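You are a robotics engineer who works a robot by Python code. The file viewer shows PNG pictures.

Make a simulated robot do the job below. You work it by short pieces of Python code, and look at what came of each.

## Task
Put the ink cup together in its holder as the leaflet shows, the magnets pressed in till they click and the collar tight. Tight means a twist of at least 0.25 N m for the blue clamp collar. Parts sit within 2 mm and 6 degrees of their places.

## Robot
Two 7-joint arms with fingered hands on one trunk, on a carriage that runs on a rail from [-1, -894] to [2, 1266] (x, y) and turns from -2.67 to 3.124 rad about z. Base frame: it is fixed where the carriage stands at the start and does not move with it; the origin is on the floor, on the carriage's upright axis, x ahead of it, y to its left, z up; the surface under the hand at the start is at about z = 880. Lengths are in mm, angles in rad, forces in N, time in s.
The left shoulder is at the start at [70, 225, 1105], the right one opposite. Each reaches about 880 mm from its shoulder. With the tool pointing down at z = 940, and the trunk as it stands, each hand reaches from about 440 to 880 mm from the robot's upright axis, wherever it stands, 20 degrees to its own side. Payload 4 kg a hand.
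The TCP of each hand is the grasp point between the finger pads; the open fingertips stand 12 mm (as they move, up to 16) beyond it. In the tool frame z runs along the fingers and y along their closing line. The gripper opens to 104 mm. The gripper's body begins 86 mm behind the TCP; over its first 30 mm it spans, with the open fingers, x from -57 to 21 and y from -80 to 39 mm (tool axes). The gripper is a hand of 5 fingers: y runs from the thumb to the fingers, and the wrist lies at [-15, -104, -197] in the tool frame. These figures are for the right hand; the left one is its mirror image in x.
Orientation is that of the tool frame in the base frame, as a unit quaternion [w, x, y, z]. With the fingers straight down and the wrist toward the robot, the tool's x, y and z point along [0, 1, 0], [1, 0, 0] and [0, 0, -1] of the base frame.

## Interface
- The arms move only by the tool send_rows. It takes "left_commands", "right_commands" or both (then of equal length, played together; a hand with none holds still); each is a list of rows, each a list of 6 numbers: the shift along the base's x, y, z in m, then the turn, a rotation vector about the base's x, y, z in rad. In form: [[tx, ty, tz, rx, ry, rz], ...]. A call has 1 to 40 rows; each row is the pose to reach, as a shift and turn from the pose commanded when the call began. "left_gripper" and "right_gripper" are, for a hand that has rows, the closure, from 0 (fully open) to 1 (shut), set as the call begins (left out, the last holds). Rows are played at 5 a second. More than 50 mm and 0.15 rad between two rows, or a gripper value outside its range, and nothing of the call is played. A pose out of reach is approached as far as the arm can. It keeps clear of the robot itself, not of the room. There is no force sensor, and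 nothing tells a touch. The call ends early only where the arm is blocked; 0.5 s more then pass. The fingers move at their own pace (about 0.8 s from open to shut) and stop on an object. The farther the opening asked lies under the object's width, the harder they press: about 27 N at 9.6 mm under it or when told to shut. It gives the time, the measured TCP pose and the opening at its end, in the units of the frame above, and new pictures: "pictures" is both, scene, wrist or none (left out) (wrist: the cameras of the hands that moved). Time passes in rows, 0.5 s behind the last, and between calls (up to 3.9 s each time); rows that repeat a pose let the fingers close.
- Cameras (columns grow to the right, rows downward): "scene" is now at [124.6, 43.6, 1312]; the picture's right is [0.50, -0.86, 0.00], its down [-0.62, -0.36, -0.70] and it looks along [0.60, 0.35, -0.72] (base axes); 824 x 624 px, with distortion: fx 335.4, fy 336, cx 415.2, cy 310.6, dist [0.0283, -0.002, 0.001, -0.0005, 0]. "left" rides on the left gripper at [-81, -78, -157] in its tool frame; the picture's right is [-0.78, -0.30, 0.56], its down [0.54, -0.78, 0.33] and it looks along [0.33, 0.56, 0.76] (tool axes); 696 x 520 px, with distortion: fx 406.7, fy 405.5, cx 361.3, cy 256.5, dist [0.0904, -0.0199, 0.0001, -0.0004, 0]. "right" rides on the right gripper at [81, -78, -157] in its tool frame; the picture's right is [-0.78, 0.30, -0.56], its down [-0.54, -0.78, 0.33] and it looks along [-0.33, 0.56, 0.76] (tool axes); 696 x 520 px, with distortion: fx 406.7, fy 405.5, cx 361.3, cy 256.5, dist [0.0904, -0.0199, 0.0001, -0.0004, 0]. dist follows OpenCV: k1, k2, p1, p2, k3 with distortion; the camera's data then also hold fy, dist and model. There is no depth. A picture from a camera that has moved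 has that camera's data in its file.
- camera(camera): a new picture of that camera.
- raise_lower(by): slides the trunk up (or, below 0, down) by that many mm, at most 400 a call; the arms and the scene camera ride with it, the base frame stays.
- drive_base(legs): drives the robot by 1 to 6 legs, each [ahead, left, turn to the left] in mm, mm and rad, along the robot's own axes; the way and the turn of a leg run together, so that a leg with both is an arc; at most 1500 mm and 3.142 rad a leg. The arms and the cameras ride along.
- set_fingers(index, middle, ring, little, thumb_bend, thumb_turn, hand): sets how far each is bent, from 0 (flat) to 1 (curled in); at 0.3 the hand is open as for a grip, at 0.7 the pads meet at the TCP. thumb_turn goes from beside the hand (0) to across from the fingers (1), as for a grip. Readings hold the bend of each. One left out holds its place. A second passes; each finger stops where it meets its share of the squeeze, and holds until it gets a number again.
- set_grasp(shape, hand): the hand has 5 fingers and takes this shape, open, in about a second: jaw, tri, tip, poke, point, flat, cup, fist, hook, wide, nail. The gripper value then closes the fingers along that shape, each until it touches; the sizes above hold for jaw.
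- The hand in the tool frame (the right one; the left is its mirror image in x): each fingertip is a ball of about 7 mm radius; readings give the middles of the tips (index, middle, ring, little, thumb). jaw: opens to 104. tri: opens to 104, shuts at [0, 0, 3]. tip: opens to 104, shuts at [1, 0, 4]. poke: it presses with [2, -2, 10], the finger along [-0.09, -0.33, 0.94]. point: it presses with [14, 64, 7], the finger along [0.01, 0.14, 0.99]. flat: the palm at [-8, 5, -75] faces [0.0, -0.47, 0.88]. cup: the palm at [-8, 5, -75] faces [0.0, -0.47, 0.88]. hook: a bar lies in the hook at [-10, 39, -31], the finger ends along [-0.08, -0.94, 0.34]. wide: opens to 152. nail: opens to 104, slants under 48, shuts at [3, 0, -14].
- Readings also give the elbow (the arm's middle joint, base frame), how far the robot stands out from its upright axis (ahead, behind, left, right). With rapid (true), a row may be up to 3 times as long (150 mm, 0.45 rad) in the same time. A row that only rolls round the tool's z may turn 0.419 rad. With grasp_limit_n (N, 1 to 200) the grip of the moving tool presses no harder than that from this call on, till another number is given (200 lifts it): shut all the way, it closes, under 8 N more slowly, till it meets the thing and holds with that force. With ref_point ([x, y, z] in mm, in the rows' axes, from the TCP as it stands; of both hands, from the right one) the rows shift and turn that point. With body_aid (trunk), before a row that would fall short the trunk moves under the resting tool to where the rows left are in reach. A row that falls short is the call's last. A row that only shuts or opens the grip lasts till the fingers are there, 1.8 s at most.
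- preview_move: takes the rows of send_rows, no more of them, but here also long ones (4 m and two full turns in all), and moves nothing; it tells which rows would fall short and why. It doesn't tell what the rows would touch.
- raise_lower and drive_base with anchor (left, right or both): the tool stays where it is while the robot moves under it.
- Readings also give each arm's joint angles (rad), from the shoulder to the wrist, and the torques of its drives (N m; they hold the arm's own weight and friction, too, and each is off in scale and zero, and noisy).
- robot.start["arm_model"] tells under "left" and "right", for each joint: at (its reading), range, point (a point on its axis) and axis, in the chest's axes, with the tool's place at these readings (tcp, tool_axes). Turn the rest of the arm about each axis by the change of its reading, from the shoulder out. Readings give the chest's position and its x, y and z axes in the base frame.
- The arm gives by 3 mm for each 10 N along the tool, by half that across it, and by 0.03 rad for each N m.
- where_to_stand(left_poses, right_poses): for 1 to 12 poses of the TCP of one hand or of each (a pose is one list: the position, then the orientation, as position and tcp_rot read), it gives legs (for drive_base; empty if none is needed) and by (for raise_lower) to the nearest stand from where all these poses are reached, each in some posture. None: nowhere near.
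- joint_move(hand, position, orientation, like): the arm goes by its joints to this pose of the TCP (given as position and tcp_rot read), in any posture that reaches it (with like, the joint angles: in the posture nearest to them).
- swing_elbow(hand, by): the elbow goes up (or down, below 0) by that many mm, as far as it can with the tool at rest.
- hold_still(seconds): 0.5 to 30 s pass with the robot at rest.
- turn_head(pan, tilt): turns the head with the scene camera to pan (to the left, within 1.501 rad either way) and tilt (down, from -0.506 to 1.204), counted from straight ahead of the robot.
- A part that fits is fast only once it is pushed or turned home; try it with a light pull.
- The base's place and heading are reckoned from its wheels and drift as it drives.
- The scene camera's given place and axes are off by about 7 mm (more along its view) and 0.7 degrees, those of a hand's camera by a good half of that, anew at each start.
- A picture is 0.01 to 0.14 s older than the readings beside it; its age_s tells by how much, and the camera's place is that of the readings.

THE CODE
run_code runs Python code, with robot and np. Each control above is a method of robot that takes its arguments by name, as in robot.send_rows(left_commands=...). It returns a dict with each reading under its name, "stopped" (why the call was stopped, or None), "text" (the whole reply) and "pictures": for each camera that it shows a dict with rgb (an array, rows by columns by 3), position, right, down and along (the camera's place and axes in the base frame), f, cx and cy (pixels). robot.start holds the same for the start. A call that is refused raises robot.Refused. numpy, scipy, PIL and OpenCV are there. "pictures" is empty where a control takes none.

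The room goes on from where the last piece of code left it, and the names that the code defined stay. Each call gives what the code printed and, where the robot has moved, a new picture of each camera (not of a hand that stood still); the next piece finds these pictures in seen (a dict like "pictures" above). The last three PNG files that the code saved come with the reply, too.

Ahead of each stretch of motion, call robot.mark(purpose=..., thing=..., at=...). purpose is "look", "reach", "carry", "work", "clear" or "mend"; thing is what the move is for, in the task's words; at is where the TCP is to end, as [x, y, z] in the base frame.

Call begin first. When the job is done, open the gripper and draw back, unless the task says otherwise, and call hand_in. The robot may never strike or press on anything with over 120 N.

Request:
begin()

```text
The code runs in /workdir/runs/start0.
clock: 0.0
left_position: [434.8, 449.3, 1138.2]
left_tcp_rot: [-0.001, 0.707, 0.707, 0.0]
left_gripper_width: 103.8
left_shape: jaw
left_bend: [0.3, 0.3, 0.3, 0.3, 0.3, 0.97]
left_fingertips: [[-5.4, 58.5, 3.1], [11.4, 59.2, 4.0], [27.8, 59.5, -0.2], [43.2, 57.1, -19.9], [-0.2, -58.9, 2.1]]
left_joint angles: [0.281, 1.752, 0.318, 1.88, 1.717, -1.47, 0.363]
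left_joint torques: [5.88, 11.53, 6.85, -2.35, -0.38, 0.83, 0.04]
left_elbow: [68.9, 559.2, 1175.7]
right_position: [607.9, 28.8, 1228.8]
right_tcp_rot: [0.0, 0.708, 0.706, -0.001]
right_gripper_width: 103.6
right_shape: jaw
right_bend: [0.3, 0.3, 0.3, 0.3, 0.3, 0.97]
right_fingertips: [[6.3, 58.8, 2.5], [-11.3, 58.8, 3.2], [-27.6, 58.5, 0.1], [-42.6, 56.7, -18.2], [-0.2, -59.4, 2.0]]
right_joint angles: [2.101, 0.086, -1.372, 1.059, -1.765, 1.677, -2.189]
right_joint torques: [16.17, 2.99, 5.09, -0.73, -0.79, -0.39, 0.09]
right_elbow: [363.3, -234.8, 1278.8]
trunk travel left (down, up): [-600.0, 340.0]
robot x, y, heading: [-0.6, -0.3, 0.001]
stands out: [684.0, 228.0, 1486.0, 1114.0]
chest position: [-1.3, 0.4, 1104.9]
chest axes: [[1.0, 0.0, 0.0], [0.0, 1.0, 0.0], [0.0, 0.0, 1.0]]
head pan, tilt: [0.529, 0.799]
at 0 s; pictures: scene, right, left
```

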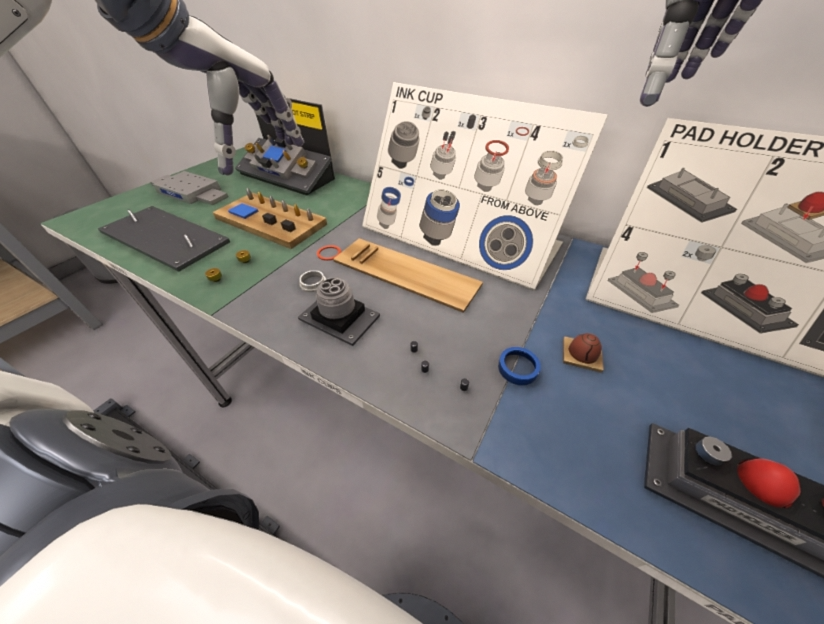

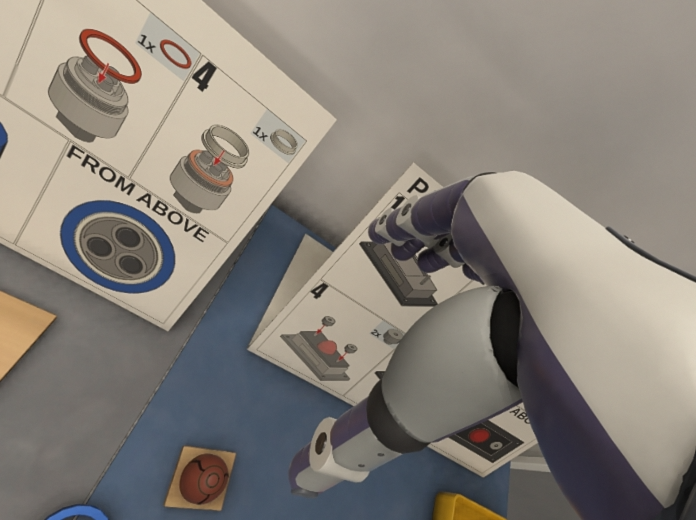

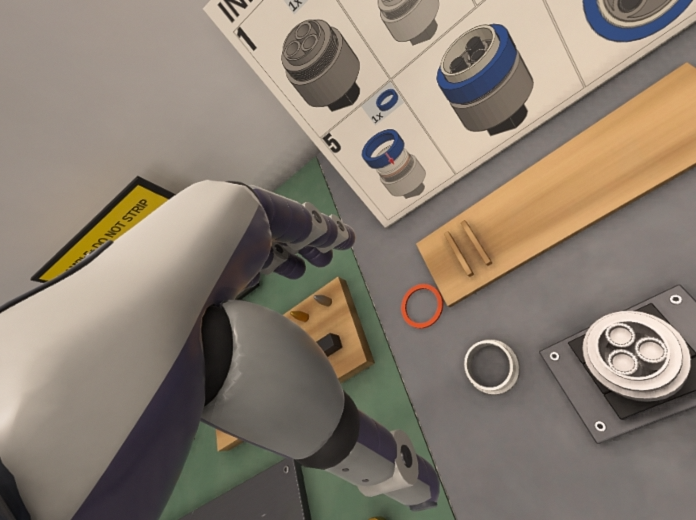

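```python
import cv2, numpy as np
from PIL import Image
S=robot.start
print(S.keys())
P=S['pictures']
for k,v in P.items():
    print(k,{a:b for a,b in v.items() if a!='rgb'}, v['rgb'].shape)
print(S['arm_model'])
def crop(img,x0,y0,x1,y1,s,name):
    c=img[y0:y1,x0:x1]
    c=cv2.resize(c,None,fx=s,fy=s,interpolation=cv2.INTER_CUBIC)
    Image.fromarray(c).save(name)
crop(P['scene']['rgb'],355,70,615,300,4.5,'a.png')
crop(P['scene']['rgb'],280,225,620,410,4,'b.png')
crop(P['left']['rgb'],380,200,696,460,4,'c.png')
```

```text
dict_keys(['stopped', 'text', 'clock', 'left_position', 'left_tcp_rot', 'left_gripper_width', 'left_shape', 'left_bend', 'left_fingertips', 'left_joint angles', 'left_joint torques', 'left_elbow', 'right_position', 'right_tcp_rot', 'right_gripper_width', 'right_shape', 'right_bend', 'right_fingertips', 'right_joint angles', 'right_joint torques', 'right_elbow', 'trunk travel left (down, up)', 'robot x, y, heading', 'stands out', 'chest position', 'chest axes', 'head pan, tilt', 'pictures', 'arm_model'])
scene {'position': array([ 124.6,   43.6, 1312. ]), 'right': array([ 0.5046, -0.8634,  0.    ]), 'down': array([-0.6189, -0.3617, -0.6972]), 'along': array([ 0.602 ,  0.3518, -0.7168]), 'f': 335.4, 'cx': 415.2, 'cy': 310.6, 'fy': 336.0, 'dist': array([ 0.0283, -0.002 ,  0.001 , -0.0005,  0.    ]), 'model': 'radial', 'age_s': 0.019} (624, 824, 3)
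right {'position': array([ 530.9,  109.2, 1385.3]), 'right': array([ 0.2953, -0.7767,  0.5564]), 'down': array([-0.7775, -0.5338, -0.3325]), 'along': array([ 0.5553, -0.3345, -0.7615]), 'f': 406.7, 'cx': 361.3, 'cy': 256.5, 'fy': 405.5, 'dist': array([ 0.0904, -0.0199,  0.0001, -0.0004,  0.    ]), 'model': 'radial', 'age_s': 0.035} (520, 696, 3)
left {'position': array([ 357.1,  368.1, 1296.1]), 'right': array([-0.297 , -0.777 , -0.5549]), 'down': array([-0.7774,  0.5342, -0.332 ]), 'along': array([ 0.5545,  0.3328, -0.7627]), 'f': 406.7, 'cx': 361.3, 'cy': 256.5, 'fy': 405.5, 'dist': array([ 0.0904, -0.0199,  0.0001, -0.0004,  0.    ]), 'model': 'radial', 'age_s': 0.044} (520, 696, 3)
{'left': {'at': [0.28135, 1.75249, 0.31748, 1.88024, 1.7174, -1.46992, 0.36268], 'range': [[-1.15192, 2.96706], [-0.40143, 2.56563], [-2.56563, 2.56563], [0.03491, 2.51327], [-2.86234, 2.86234], [-2.00713, 2.00713], [-3.00197, 3.00197]], 'point': [[70.0, 155.0, 0.0], [70.0, 225.0, 0.0], [64.9, 325.3, 17.7], [69.5, 558.3, 70.2], [155.8, 540.5, 126.0], [330.6, 463.6, 230.3], [363.7, 463.6, 186.4]], 'axis': [[0.0, -1.0, 0.0], [0.9607, 0.0, 0.2777], [0.0502, -0.9835, -0.1736], [0.5594, 0.1716, -0.8109], [-0.8033, 0.3533, -0.4794], [-0.2837, -0.9348, -0.2135], [-0.6018, 0.0003, 0.7986]], 'slides': [False, False, False, False, False, False, False], 'tcp': [435.0, 448.6, 33.1], 'tool_axes': [[0.0004, 1.0, 0.0], [1.0, -0.0004, 0.0], [0.0, 0.0, -1.0]]}, 'right': {'at': [2.10155, 0.085, -1.37253, 1.05889, -1.76366, 1.67779, -2.18829], 'range': [[-1.15192, 2.96706], [-0.40143, 2.56563], [-2.56563, 2.56563], [0.03491, 2.51327], [-2.86234, 2.86234], [-2.00713, 2.00713], [-3.00197, 3.00197]], 'point': [[70.0, -155.0, 0.0], [70.0, -225.0, 0.0], [157.6, -233.7, 51.4], [361.6, -234.3, 175.7], [417.4, -162.4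, 226.7], [503.7, 13.9, 320.6], [536.8, 13.8, 276.7]], 'axis': [[0.0, -1.0, 0.0], [0.5062, 0.0, -0.8624], [0.8593, -0.0848, 0.5044], [-0.5107, -0.1962, 0.8371], [0.3966, 0.8101, 0.4318], [-0.6508, 0.5799, -0.4901], [0.6014, -0.0004, -0.799]], 'slides': [False, False, False, False, False, False, False], 'tcp': [608.1, 28.8, 123.3], 'tool_axes': [[0.0011, 1.0, 0.0003], [1.0, -0.0011, -0.0005], [-0.0005, 0.0003, -1.0]]}}
at 0 s; pictures: a.png, b.png, c.png
```

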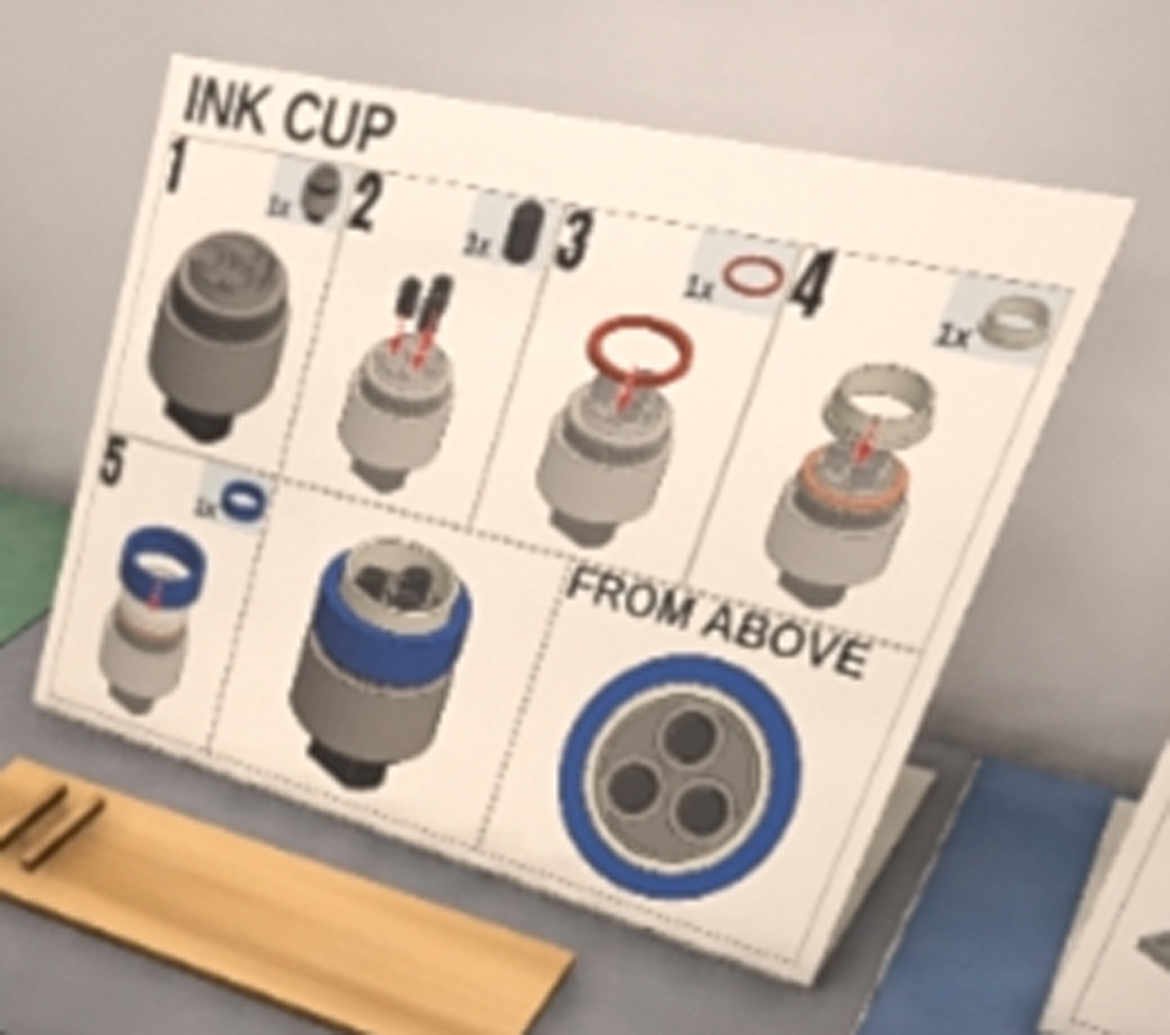

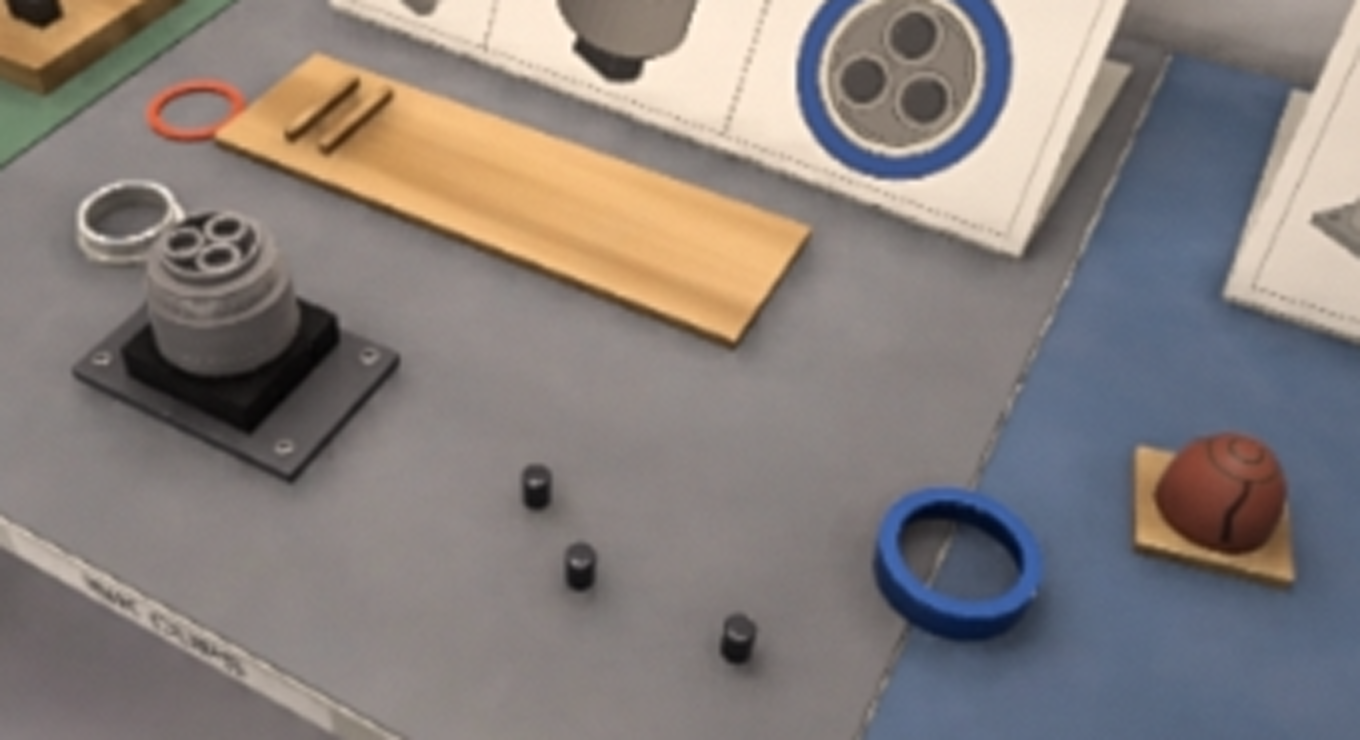

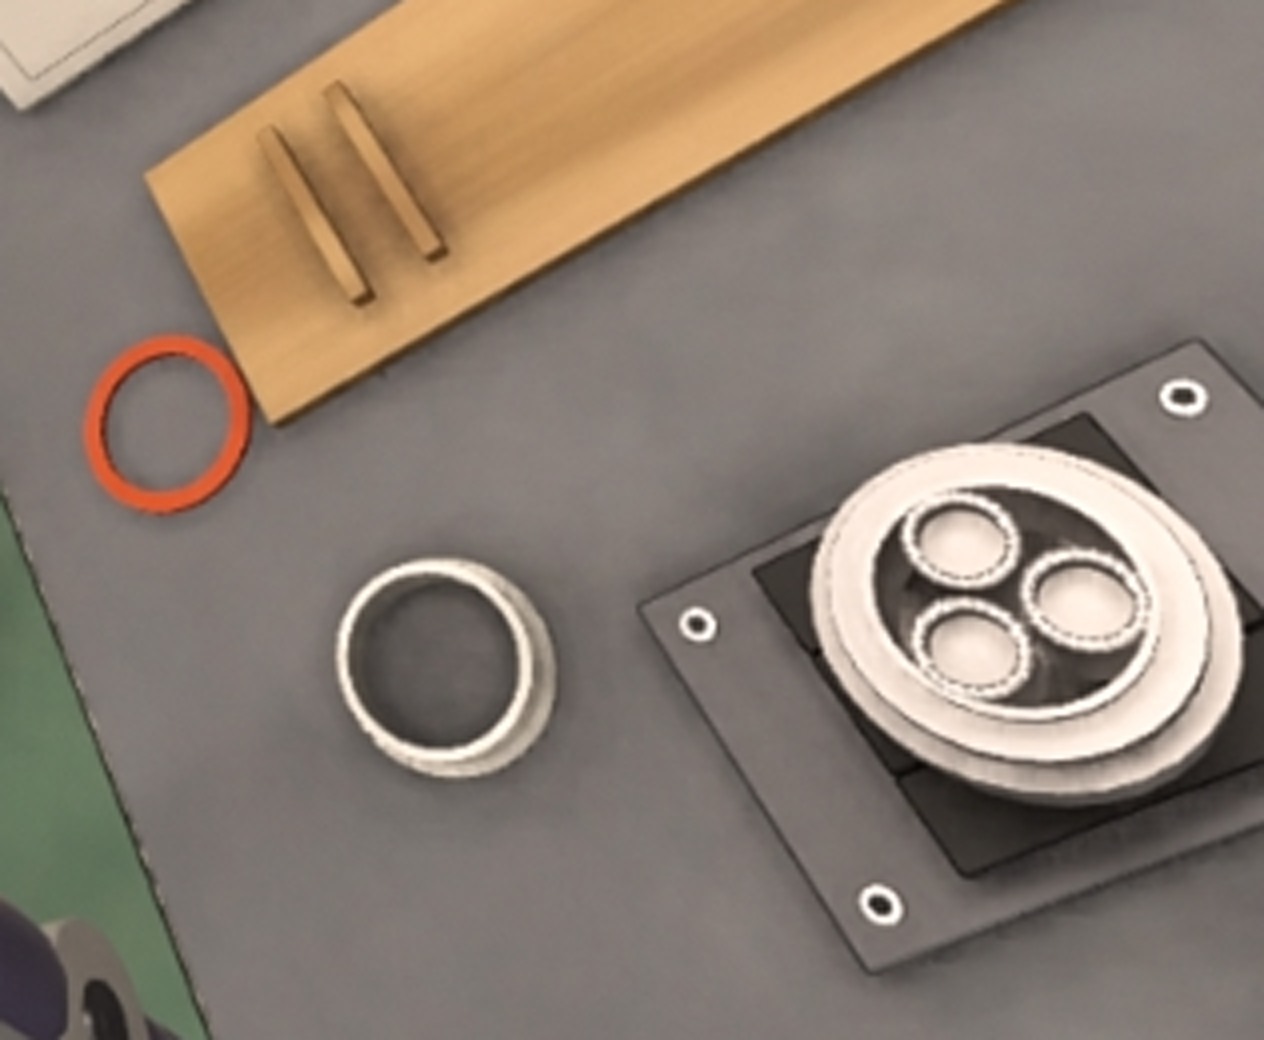

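```python
crop(P['right']['rgb'],20,0,340,320,3.6,'a.png')
crop(P['left']['rgb'],230,0,560,230,4,'b.png')
def cam_ray(c,u,v):
    K=np.array([[c['f'],0,c['cx']],[0,c['fy'],c['cy']],[0,0,1]])
    p=cv2.undistortPointsIter(np.array([[[u,v]]],float),K,np.array(c['dist']),None,None,(cv2.TERM_CRITERIA_COUNT|cv2.TERM_CRITERIA_EPS,50,1e-9))[0,0]
    d=p[0]*np.array(c['right'])+p[1]*np.array(c['down'])+np.array(c['along'])
    return np.array(c['position'],float), d/np.linalg.norm(d)
def onz(c,u,v,z):
    o,d=cam_ray(c,u,v); return o+d*(z-o[2])/d[2]
def proj(c,X):
    X=np.atleast_2d(np.array(X,float))-np.array(c['position'])
    x=X@np.array(c['right']);y=X@np.array(c['down']);z=X@np.array(c['along'])
    x=x/z;y=y/z;k1,k2,p1,p2,k3=c['dist'];r2=x*x+y*y
    s=1+k1*r2+k2*r2**2+k3*r2**3
    xd=x*s+2*p1*x*y+p2*(r2+2*x*x);yd=y*s+p1*(r2+2*y*y)+2*p2*x*y
    return np.stack([c['f']*xd+c['cx'],c['fy']*yd+c['cy']],-1)
def tri(*obs):
    A=np.zeros((3,3));b=np.zeros(3);R=[]
    for c,u,v in obs:
        o,d=cam_ray(c,u,v);M=np.eye(3)-np.outer(d,d);A+=M;b+=M@o;R.append((o,M))
    X=np.linalg.solve(A,b)
    return X,[round(float(np.linalg.norm(M@(X-o))),1) for o,M in R]
sc,lc,rc=P['scene'],P['left'],P['right']
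def bs(x,y):return (sc,280+(x+.5)/4-.5,225+(y+.5)/4-.5)
def cl(x,y):return (lc,380+(x+.5)/4-.5,200+(y+.5)/4-.5)
print('seal',tri(bs(197,110),cl(168,424)))
print('ring top',tri(bs(128,209),cl(434,659)))
print('board c1',tri(bs(216,137),cl(273,422)))
print('board c2',tri(bs(318,54),cl(145,177)))
print('screw',tri(bs(101,358),cl(880,904)))
print('screw',tri(bs(369,355),cl(1183,397)))
print('pocket',tri(bs(227,227),cl(961,540)),tri(bs(184,241),cl(970,648)),tri(bs(219,257),cl(1086,598)))
for n,p in dict(m1=(536,498),m2=(580,578),m3=(738,650),col=(958,575)).items():
    print(n,onz(*bs(*p),880))
```

```text
seal (array([548.74601253, 502.69860671, 880.83191538]), [4.3, 4.3])
ring top (array([455.2864761 , 462.03276571, 896.0110703 ]), [4.1, 4.1])
board c1 (array([531.20466084, 473.82372476, 885.38820994]), [4.4, 4.4])
board c2 (array([620.56478242, 475.38627799, 885.00430844]), [4.4, 4.4])
screw (array([378.13643735, 407.10630763, 891.89254396]), [4.7, 4.7])
screw (array([438.10393662, 308.21407334, 893.42762935]), [5.5, 5.5])
pocket (array([418.79421832, 357.46433227, 958.32587561]), [4.7, 4.7]) (array([403.25205165, 366.46837102, 958.35447596]), [4.6, 4.6]) (array([403.05248521, 348.07639583, 958.71653871]), [4.9, 4.9])
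m1 [411.30044336 214.08552852 880.        ]
m2 [386.72476887 180.01276315 880.        ]
m3 [388.62393553 114.66269619 880.        ]
col [461.37871651  55.60128952 880.        ]
at 0 s; pictures: a.png, b.png
```

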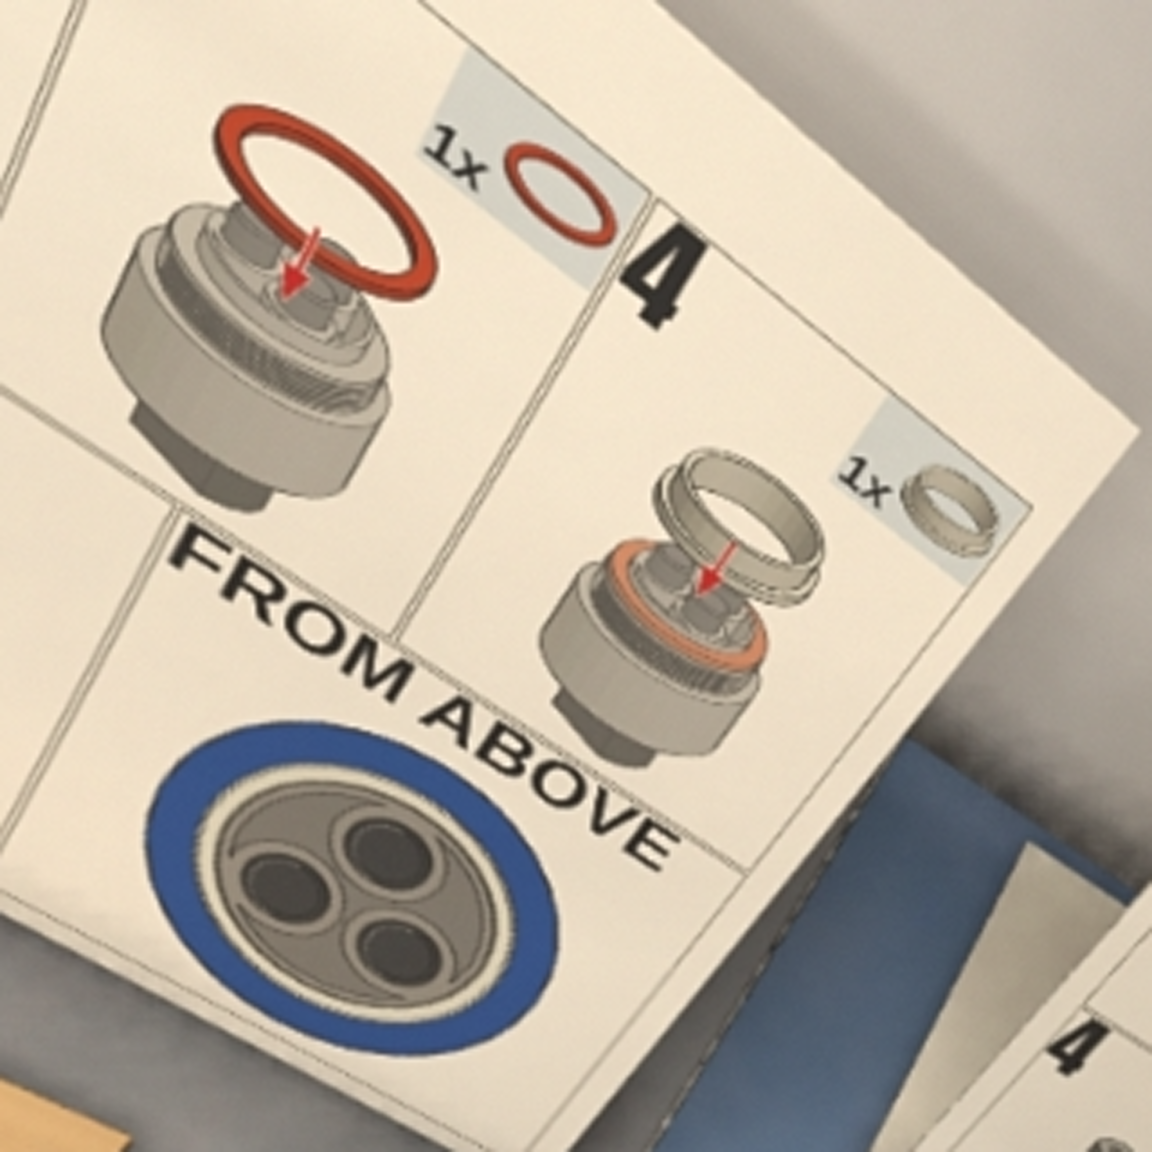

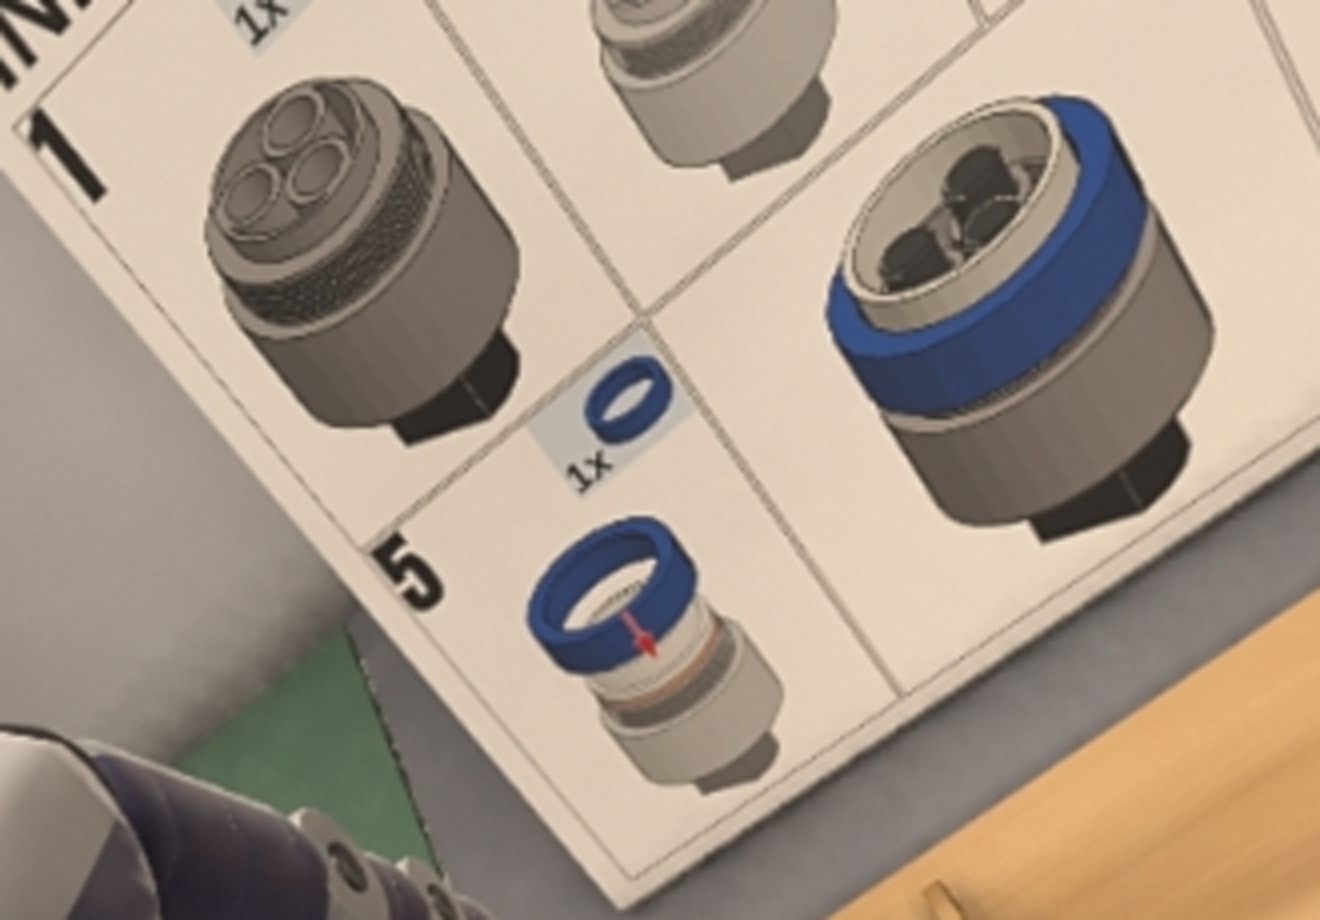

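```python
from scipy.spatial.transform import Rotation as Rot
from scipy.optimize import least_squares
np.set_printoptions(precision=2,suppress=True,linewidth=160)
def q2R(q): return Rot.from_quat([q[1],q[2],q[3],q[0]]).as_matrix()
def R2q(R):
    q=Rot.from_matrix(R).as_quat(); return [float(q[3]),float(q[0]),float(q[1]),float(q[2])]
R0=np.array([[0,1,0],[1,0,0],[0,0,-1.]]).T
def Rz(a): return Rot.from_rotvec([0,0,a]).as_matrix()
def down(yawdeg): return Rz(np.radians(yawdeg))@R0
def pose(p,yaw): return [float(x) for x in p]+R2q(down(yaw))
def ortho(c,center,z,half,s,name=None):
    n=int(2*half*s)
    g=(np.arange(n)+.5)/s-half
    Y,X=np.meshgrid(center[1]-g,center[0]-g)
    uv=proj(c,np.stack([X.ravel(),Y.ravel(),np.full(X.size,z)],-1)).reshape(n,n,2).astype(np.float32)
    im=cv2.remap(c['rgb'],uv[...,0],uv[...,1],cv2.INTER_CUBIC)
    if name: Image.fromarray(im).save(name)
    return im
ortho(lc,(490,430),880,130,4.5,'a.png')
ortho(sc,(490,280),880,280,2,'b.png')
for yaw in (0,30,60):
    r=robot.where_to_stand(right_poses=[pose((411,214,890),yaw),pose((387,180,890),yaw),pose((389,115,890),yaw),pose((408,357,965),yaw),pose((461,56,890),yaw)],left_poses=[pose((549,503,885),0),pose((455,462,890),0),pose((408,357,955),0)])
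    print(yaw,r['text'])
```

```text
0 legs: [[0.1, 73.5, 0.0], [0.0, 0.0, 0.262]]
by: 0.0
30 legs: [[0.1, 73.5, 0.0]]
by: 0.0
60 legs: [[0.1, 73.5, 0.0]]
by: 0.0
at 0 s; pictures: scene, a.png, b.png
```

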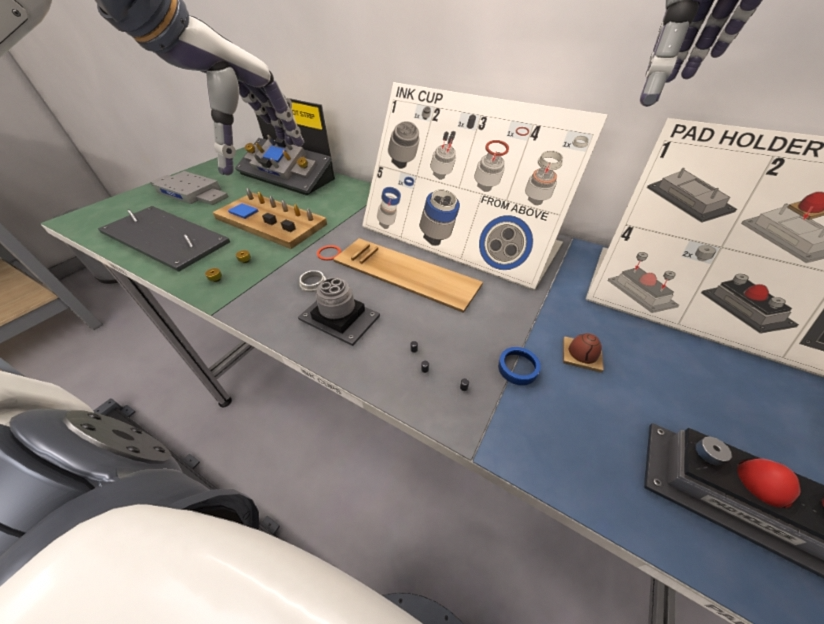

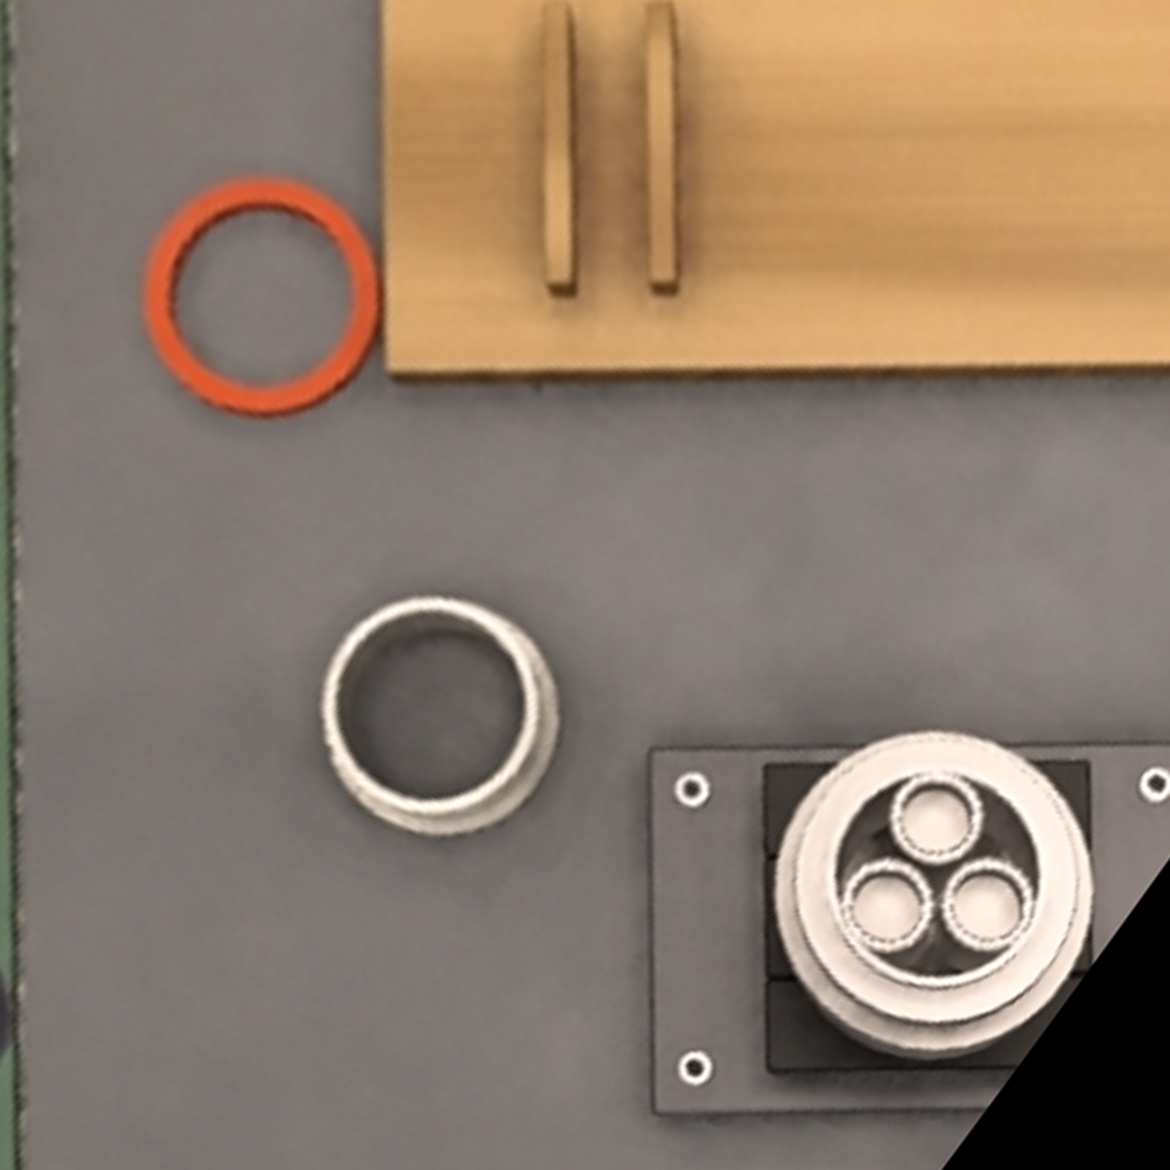

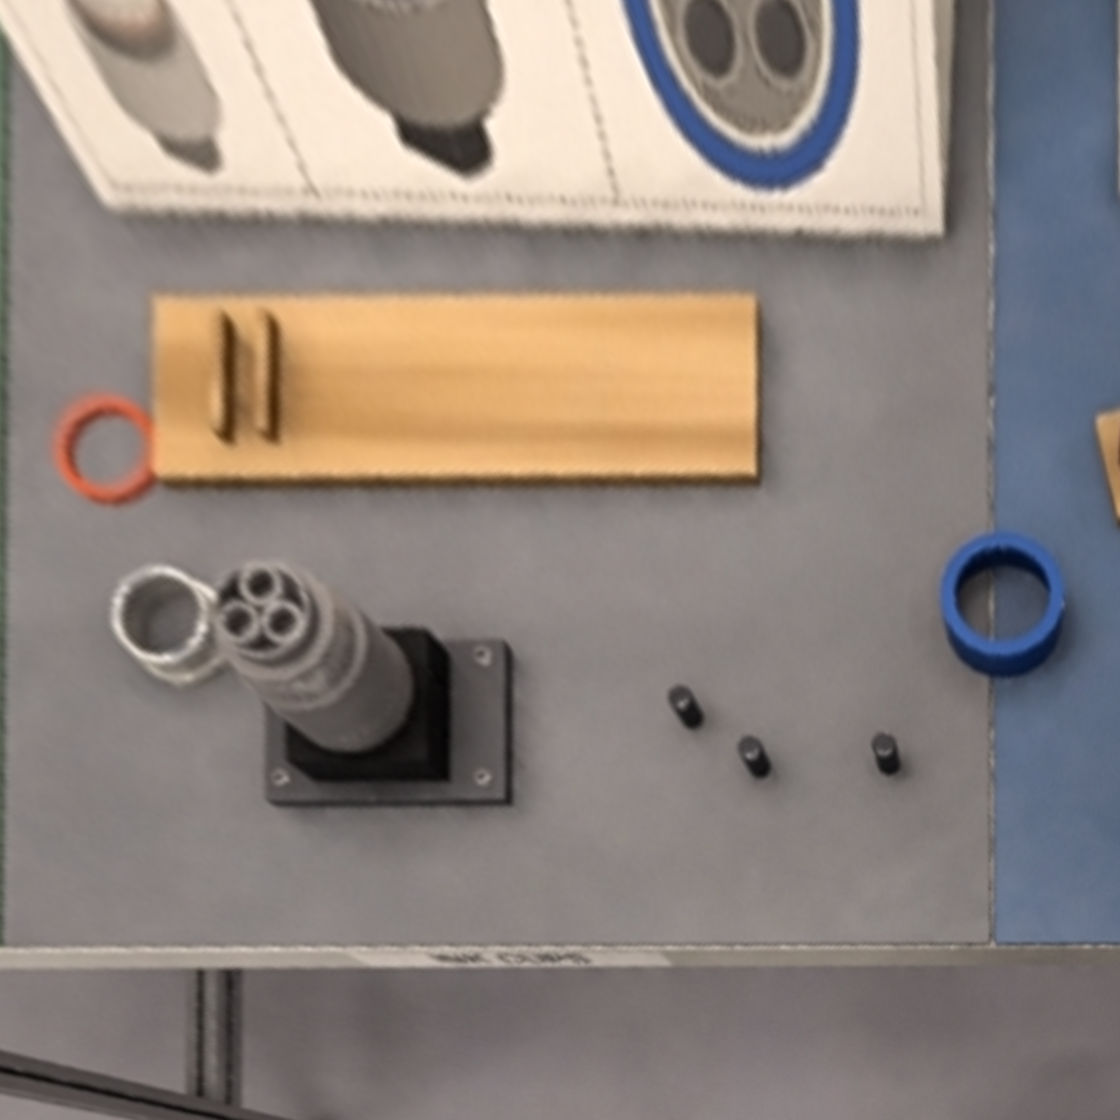

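```python
AM=S['arm_model']
def fk(hand,q,full=False):
    m=AM[hand];R=np.eye(3);t=np.zeros(3);pts=[]
    for i in range(7):
        a=np.array(m['axis'][i]);p=np.array(m['point'][i])
        pts.append(R@p+t)
        Ri=Rot.from_rotvec(a/np.linalg.norm(a)*(q[i]-m['at'][i])).as_matrix()
        t=t+R@(p-Ri@p);R=R@Ri
    P_=R@np.array(m['tcp'])+t;Rt=R@np.array(m['tool_axes']).T
    return (P_,Rt,pts) if full else (P_,Rt)
def ik(hand,p,R,q0):
    m=AM[hand];lo=np.array(m['range'])[:,0]+.03;hi=np.array(m['range'])[:,1]-.03
    def f(q):
        a,b=fk(hand,q);return np.r_[a-p,300*Rot.from_matrix(b@R.T).as_rotvec(),0.5*(q-q0)]
    r=least_squares(f,np.clip(q0,lo+1e-3,hi-1e-3),bounds=(lo,hi))
    return r.x,np.linalg.norm(r.fun[:6])
for by,bz in ((0,0),(200,0),(300,0),(300,100),(400,100)):
    ch=np.array([0,by,1105+bz])
    print('stand',by,bz)
    for hand,pts in (('right',dict(cup=(408,357,960),m1=(411,214,890),m3=(389,115,890),col=(461,56,890))),('left',dict(cup=(408,357,955),seal=(549,503,890),ring=(455,462,890)))):
        for n,p in pts.items():
            out=[]
            q=np.array(AM[hand]['at'])
            for yaw in ((0,30,60,90,120,150) if hand=='right' else (0,-30,-60,-90,-120)):
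                q,e=ik(hand,np.array(p)-ch,down(yaw),q)
                rg=np.array(AM[hand]['range']);mg=np.minimum(q-rg[:,0],rg[:,1]-q)
                out.append(f"{yaw}:e{e:.0f},m{mg.min():.2f}j{mg.argmin()}")
            print('  ',hand,n,out)
```

```text
stand 0 0
   right cup ['0:e88,m0.03j1', '30:e47,m0.03j1', '60:e18,m0.03j1', '90:e39,m0.03j6', '120:e150,m0.03j6', '150:e121,m0.03j1']
   right m1 ['0:e0,m0.11j1', '30:e0,m0.27j1', '60:e0,m0.39j1', '90:e18,m0.03j6', '120:e0,m0.03j1', '150:e37,m0.03j1']
   right m3 ['0:e0,m0.25j5', '30:e0,m0.41j3', '60:e0,m0.44j3', '90:e11,m0.03j6', '120:e0,m0.03j2', '150:e0,m0.03j2']
   right col ['0:e0,m0.37j5', '30:e0,m0.46j3', '60:e0,m0.44j6', '90:e54,m0.03j6', '120:e20,m0.03j2', '150:e62,m0.03j2']
   left cup ['0:e0,m0.12j3', '-30:e0,m0.28j3', '-60:e0,m0.39j5', '-90:e0,m0.10j5', '-120:e0,m0.03j5']
   left seal ['0:e0,m0.80j5', '-30:e0,m0.64j5', '-60:e0,m0.32j5', '-90:e0,m0.03j5', '-120:e0,m0.03j5']
   left ring ['0:e0,m0.46j3', '-30:e0,m0.65j5', '-60:e0,m0.40j5', '-90:e0,m0.05j5', '-120:e0,m0.03j5']
stand 200 0
   right cup ['0:e0,m0.28j1', '30:e0,m0.44j1', '60:e0,m0.56j1', '90:e23,m0.03j6', '120:e0,m0.03j2', '150:e0,m0.03j1']
   right m1 ['0:e0,m0.28j5', '30:e0,m0.23j3', '60:e0,m0.31j3', '90:e3,m0.03j2', '120:e26,m0.03j2', '150:e59,m0.03j2']
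   right m3 ['0:e3,m0.03j3', '30:e3,m0.03j3', '60:e0,m0.13j3', '90:e53,m0.03j2', '120:e124,m0.03j2', '150:e119,m0.03j2']
   right col ['0:e0,m0.17j3', '30:e0,m0.22j3', '60:e13,m0.03j6', '90:e102,m0.03j6', '120:e180,m0.03j2', '150:e243,m0.03j2']
   left cup ['0:e6,m0.03j3', '-30:e0,m0.05j3', '-60:e0,m0.20j3', '-90:e0,m0.09j0', '-120:e0,m0.03j0']
   left seal ['0:e0,m0.32j0', '-30:e0,m0.20j0', '-60:e0,m0.03j0', '-90:e0,m0.03j0', '-120:e0,m0.03j0']
   left ring ['0:e0,m0.14j3', '-30:e0,m0.26j3', '-60:e0,m0.26j0', '-90:e0,m0.07j0', '-120:e0,m0.03j0']
stand 300 0
   right cup ['0:e0,m0.25j5', '30:e0,m0.32j3', '60:e0,m0.38j3', '90:e38,m0.03j6', '120:e0,m0.03j2', '150:e10,m0.03j2']
   right m1 ['0:e0,m0.08j3', '30:e0,m0.09j3', '60:e0,m0.21j3', '90:e62,m0.03j2', '120:e134,m0.03j2', '150:e132,m0.03j2']
   right m3 ['0:e30,m0.03j3', '30:e11,m0.03j3', '60:e14,m0.03j2', '90:e101,m0.03j2', '120:e174,m0.03j2', '150:e197,m0.03j2']
   right col ['0:e0,m0.15j3', '30:e0,m0.26j3', '60:e60,m0.03j6', '90:e151,m0.03j2', '120:e232,m0.03j2', '150:e298,m0.03j2']
   left cup ['0:e16,m0.03j0', '-30:e0,m0.03j0', '-60:e0,m0.03j0', '-90:e0,m0.03j0', '-120:e0,m0.03j0']
   left seal ['0:e0,m0.19j1', '-30:e0,m0.18j0', '-60:e0,m0.03j0', '-90:e0,m0.03j0', '-120:e8,m0.03j0']
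   left ring ['0:e0,m0.14j3', '-30:e0,m0.20j3', '-60:e0,m0.12j0', '-90:e0,m0.03j0', '-120:e0,m0.03j0']
stand 300 100
   right cup ['0:e0,m0.28j5', '30:e0,m0.32j3', '60:e0,m0.38j3', '90:e0,m0.03j2', '120:e1,m0.03j2', '150:e40,m0.03j2']
   right m1 ['0:e0,m0.16j3', '30:e0,m0.17j3', '60:e0,m0.28j3', '90:e37,m0.03j6', '120:e113,m0.03j2', '150:e179,m0.03j2']
   right m3 ['0:e5,m0.03j3', '30:e0,m0.07j3', '60:e0,m0.03j6', '90:e77,m0.03j2', '120:e154,m0.03j2', '150:e219,m0.03j2']
   right col ['0:e0,m0.23j3', '30:e0,m0.33j3', '60:e40,m0.03j6', '90:e126,m0.03j2', '120:e198,m0.03j2', '150:e234,m0.03j2']
   left cup ['0:e45,m0.03j1', '-30:e8,m0.03j0', '-60:e0,m0.03j1', '-90:e0,m0.03j0', '-120:e19,m0.03j0']
   left seal ['0:e0,m0.03j0', '-30:e0,m0.04j1', '-60:e0,m0.03j1', '-90:e15,m0.03j0', '-120:e50,m0.03j0']
   left ring ['0:e4,m0.03j0', '-30:e0,m0.08j1', '-60:e0,m0.07j1', '-90:e0,m0.03j1', '-120:e13,m0.03j0']
stand 400 100
   right cup ['0:e0,m0.16j3', '30:e0,m0.14j3', '60:e0,m0.24j3', '90:e39,m0.03j6', '120:e73,m0.03j2', '150:e105,m0.03j2']
   right m1 ['0:e0,m0.07j3', '30:e0,m0.14j3', '60:e0,m0.03j6', '90:e83,m0.03j2', '120:e162,m0.03j2', '150:e231,m0.03j2']
   right m3 ['0:e0,m0.04j3', '30:e0,m0.16j3', '60:e57,m0.03j6', '90:e138,m0.03j2', '120:e217,m0.03j2', '150:e283,m0.03j2']
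   right col ['0:e0,m0.32j3', '30:e0,m0.03j2', '60:e94,m0.03j2', '90:e179,m0.03j2', '120:e174,m0.03j2', '150:e238,m0.03j3']
   left cup ['0:e121,m0.03j0', '-30:e86,m0.03j0', '-60:e64,m0.03j0', '-90:e66,m0.03j0', '-120:e91,m0.03j0']
   left seal ['0:e58,m0.03j0', '-30:e34,m0.03j0', '-60:e32,m0.03j0', '-90:e54,m0.03j0', '-120:e88,m0.03j0']
   left ring ['0:e71,m0.03j0', '-30:e40,m0.03j0', '-60:e25,m0.03j0', '-90:e36,m0.03j0', '-120:e65,m0.03j0']
at 0 s; pictures: none, as the robot has not moved
```

```python
def evalstand(by,hd,bz):
    ch=np.array([0,by,1105+bz]);Rc=Rz(np.radians(hd))
    print('stand y',by,'hd',hd,'dz',bz)
    for hand,pts,yaws in (('right',dict(cup=(408,357,960)),(30,0,-30,30,60,90,120)),('right',dict(m1=(411,214,890),m3=(389,115,890),col=(461,56,890)),(30,60,90)),('left',dict(cup=(408,357,955),seal=(549,503,890)),(0,-30,-60))):
        for n,p in pts.items():
            out=[]
            q=np.array(AM[hand]['at'])
            for yaw in yaws:
                q,e=ik(hand,Rc.T@(np.array(p)-ch),Rc.T@down(yaw),q)
                rg=np.array(AM[hand]['range']);mg=np.minimum(q-rg[:,0],rg[:,1]-q)
                el=fk(hand,q,True)[2][3]
                out.append(f"{yaw}:e{e:.0f},m{mg.min():.2f}j{mg.argmin()},z{el[2]+ch[2]:.0f}")
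            print('  ',hand,n,' '.join(out))
for a in ((200,0,0),(230,0,60),(150,10,0),(100,20,0),(100,20,60),(30,30,0),(30,30,60)):
    evalstand(*a)
```

```text
stand y 200 hd 0 dz 0
   right cup 30:e0,m0.44j1,z1155 0:e0,m0.25j5,z1165 -30:e0,m0.03j5,z1171 30:e0,m0.44j1,z1170 60:e0,m0.56j1,z1143 90:e23,m0.03j6,z1146 120:e0,m0.03j2,z1342
   right m1 30:e0,m0.23j3,z1097 60:e0,m0.31j3,z1095 90:e38,m0.03j6,z1254
   right m3 30:e3,m0.03j3,z1074 60:e0,m0.13j3,z1076 90:e53,m0.03j2,z1288
   right col 30:e0,m0.22j3,z1105 60:e13,m0.03j6,z1213 90:e102,m0.03j6,z1260
   left cup 0:e6,m0.03j3,z1292 -30:e0,m0.05j3,z1251 -60:e0,m0.20j3,z1206
   left seal 0:e0,m0.32j0,z1223 -30:e0,m0.20j0,z1182 -60:e0,m0.03j0,z1166
stand y 230 hd 0 dz 60
   right cup 30:e0,m0.49j3,z1173 0:e0,m0.24j5,z1170 -30:e0,m0.03j5,z1182 30:e0,m0.49j3,z1201 60:e0,m0.52j3,z1192 90:e20,m0.03j6,z1232 120:e0,m0.03j2,z1376
   right m1 30:e0,m0.21j3,z1119 60:e0,m0.30j3,z1141 90:e27,m0.03j6,z1328
   right m3 30:e0,m0.03j3,z1132 60:e0,m0.16j3,z1148 90:e49,m0.03j6,z1289
   right col 30:e0,m0.25j3,z1147 60:e13,m0.03j2,z1267 90:e100,m0.03j2,z1271
   left cup 0:e3,m0.03j3,z1313 -30:e0,m0.05j3,z1309 -60:e0,m0.19j3,z1282
   left seal 0:e0,m0.08j0,z1251 -30:e0,m0.07j0,z1239 -60:e0,m0.03j0,z1239
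stand y 150 hd 10 dz 0
   right cup 30:e0,m0.48j1,z1157 0:e0,m0.19j5,z1164 -30:e0,m0.03j5,z1180 30:e0,m0.48j1,z1185 60:e0,m0.61j3,z1162 90:e1,m0.03j6,z1136 120:e116,m0.03j6,z1265
   right m1 30:e0,m0.20j3,z1100 60:e0,m0.25j3,z1100 90:e14,m0.03j6,z1208
   right m3 30:e21,m0.03j3,z1022 60:e0,m0.04j3,z1034 90:e28,m0.03j6,z1275
   right col 30:e0,m0.11j3,z1107 60:e0,m0.12j6,z1104 90:e79,m0.03j2,z1244
   left cup 0:e0,m0.12j3,z1297 -30:e0,m0.20j3,z1259 -60:e0,m0.15j0,z1204
   left seal 0:e0,m0.21j0,z1236 -30:e0,m0.03j0,z1187 -60:e0,m0.03j0,z1199
stand y 100 hd 20 dz 0
   right cup 30:e0,m0.45j5,z1158 0:e0,m0.15j5,z1161 -30:e0,m0.03j5,z1186 30:e0,m0.53j1,z1195 60:e0,m0.61j3,z1176 90:e0,m0.15j6,z1135 120:e100,m0.03j6,z1219
   right m1 30:e0,m0.19j3,z1102 60:e0,m0.21j3,z1104 90:e0,m0.07j6,z1092
   right m3 30:e32,m0.03j3,z1008 60:e16,m0.03j3,z1023 90:e5,m0.03j6,z1255
   right col 30:e3,m0.03j3,z1095 60:e0,m0.13j3,z1097 90:e58,m0.03j6,z1220
   left cup 0:e0,m0.08j1,z1295 -30:e0,m0.23j0,z1244 -60:e0,m0.03j0,z1201
   left seal 0:e0,m0.03j1,z1231 -30:e0,m0.03j0,z1216 -60:e32,m0.03j0,z1216
stand y 100 hd 20 dz 60
   right cup 30:e0,m0.49j5,z1179 0:e0,m0.16j5,z1173 -30:e0,m0.03j5,z1193 30:e0,m0.51j1,z1218 60:e0,m0.60j3,z1212 90:e0,m0.19j6,z1181 120:e87,m0.03j6,z1321
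   right m1 30:e0,m0.23j3,z1122 60:e0,m0.25j3,z1143 90:e0,m0.12j6,z1151
   right m3 30:e22,m0.03j3,z1019 60:e6,m0.03j3,z1049 90:e0,m0.03j6,z1197
   right col 30:e0,m0.06j3,z1145 60:e0,m0.17j3,z1155 90:e45,m0.03j6,z1249
   left cup 0:e0,m0.10j1,z1304 -30:e0,m0.15j0,z1290 -60:e0,m0.03j0,z1263
   left seal 0:e17,m0.03j0,z1275 -30:e25,m0.03j0,z1274 -60:e57,m0.03j0,z1275
stand y 30 hd 30 dz 0
   right cup 30:e0,m0.42j5,z1158 0:e0,m0.13j5,z1158 -30:e0,m0.03j5,z1184 30:e0,m0.54j1,z1199 60:e0,m0.69j1,z1182 90:e0,m0.24j6,z1145 120:e88,m0.03j6,z1195
   right m1 30:e0,m0.26j3,z1105 60:e0,m0.25j3,z1107 90:e0,m0.26j6,z1100
   right m3 30:e23,m0.03j3,z1005 60:e18,m0.03j3,z1014 90:e0,m0.09j3,z1024
   right col 30:e11,m0.03j3,z1073 60:e0,m0.07j3,z1084 90:e31,m0.03j6,z1201
   left cup 0:e0,m0.03j1,z1280 -30:e0,m0.03j0,z1211 -60:e0,m0.03j0,z1218
   left seal 0:e56,m0.03j1,z1218 -30:e71,m0.03j0,z1217 -60:e104,m0.03j0,z1217
stand y 30 hd 30 dz 60
   right cup 30:e0,m0.46j5,z1180 0:e0,m0.16j5,z1173 -30:e0,m0.03j5,z1192 30:e0,m0.53j1,z1217 60:e0,m0.68j1,z1212 90:e0,m0.28j6,z1185 120:e79,m0.03j6,z1282
   right m1 30:e0,m0.29j3,z1126 60:e0,m0.28j3,z1143 90:e0,m0.33j6,z1157
   right m3 30:e14,m0.03j3,z1028 60:e8,m0.03j3,z1046 90:e0,m0.09j6,z1069
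   right col 30:e2,m0.03j3,z1132 60:e0,m0.11j3,z1146 90:e20,m0.03j2,z1235
   left cup 0:e0,m0.03j1,z1302 -30:e0,m0.03j0,z1273 -60:e2,m0.03j0,z1279
   left seal 0:e0,m0.76j1,z1002 -30:e0,m0.67j5,z1025 -60:e0,m0.09j3,z1124
at 0 s; pictures: none, as the robot has not moved
```

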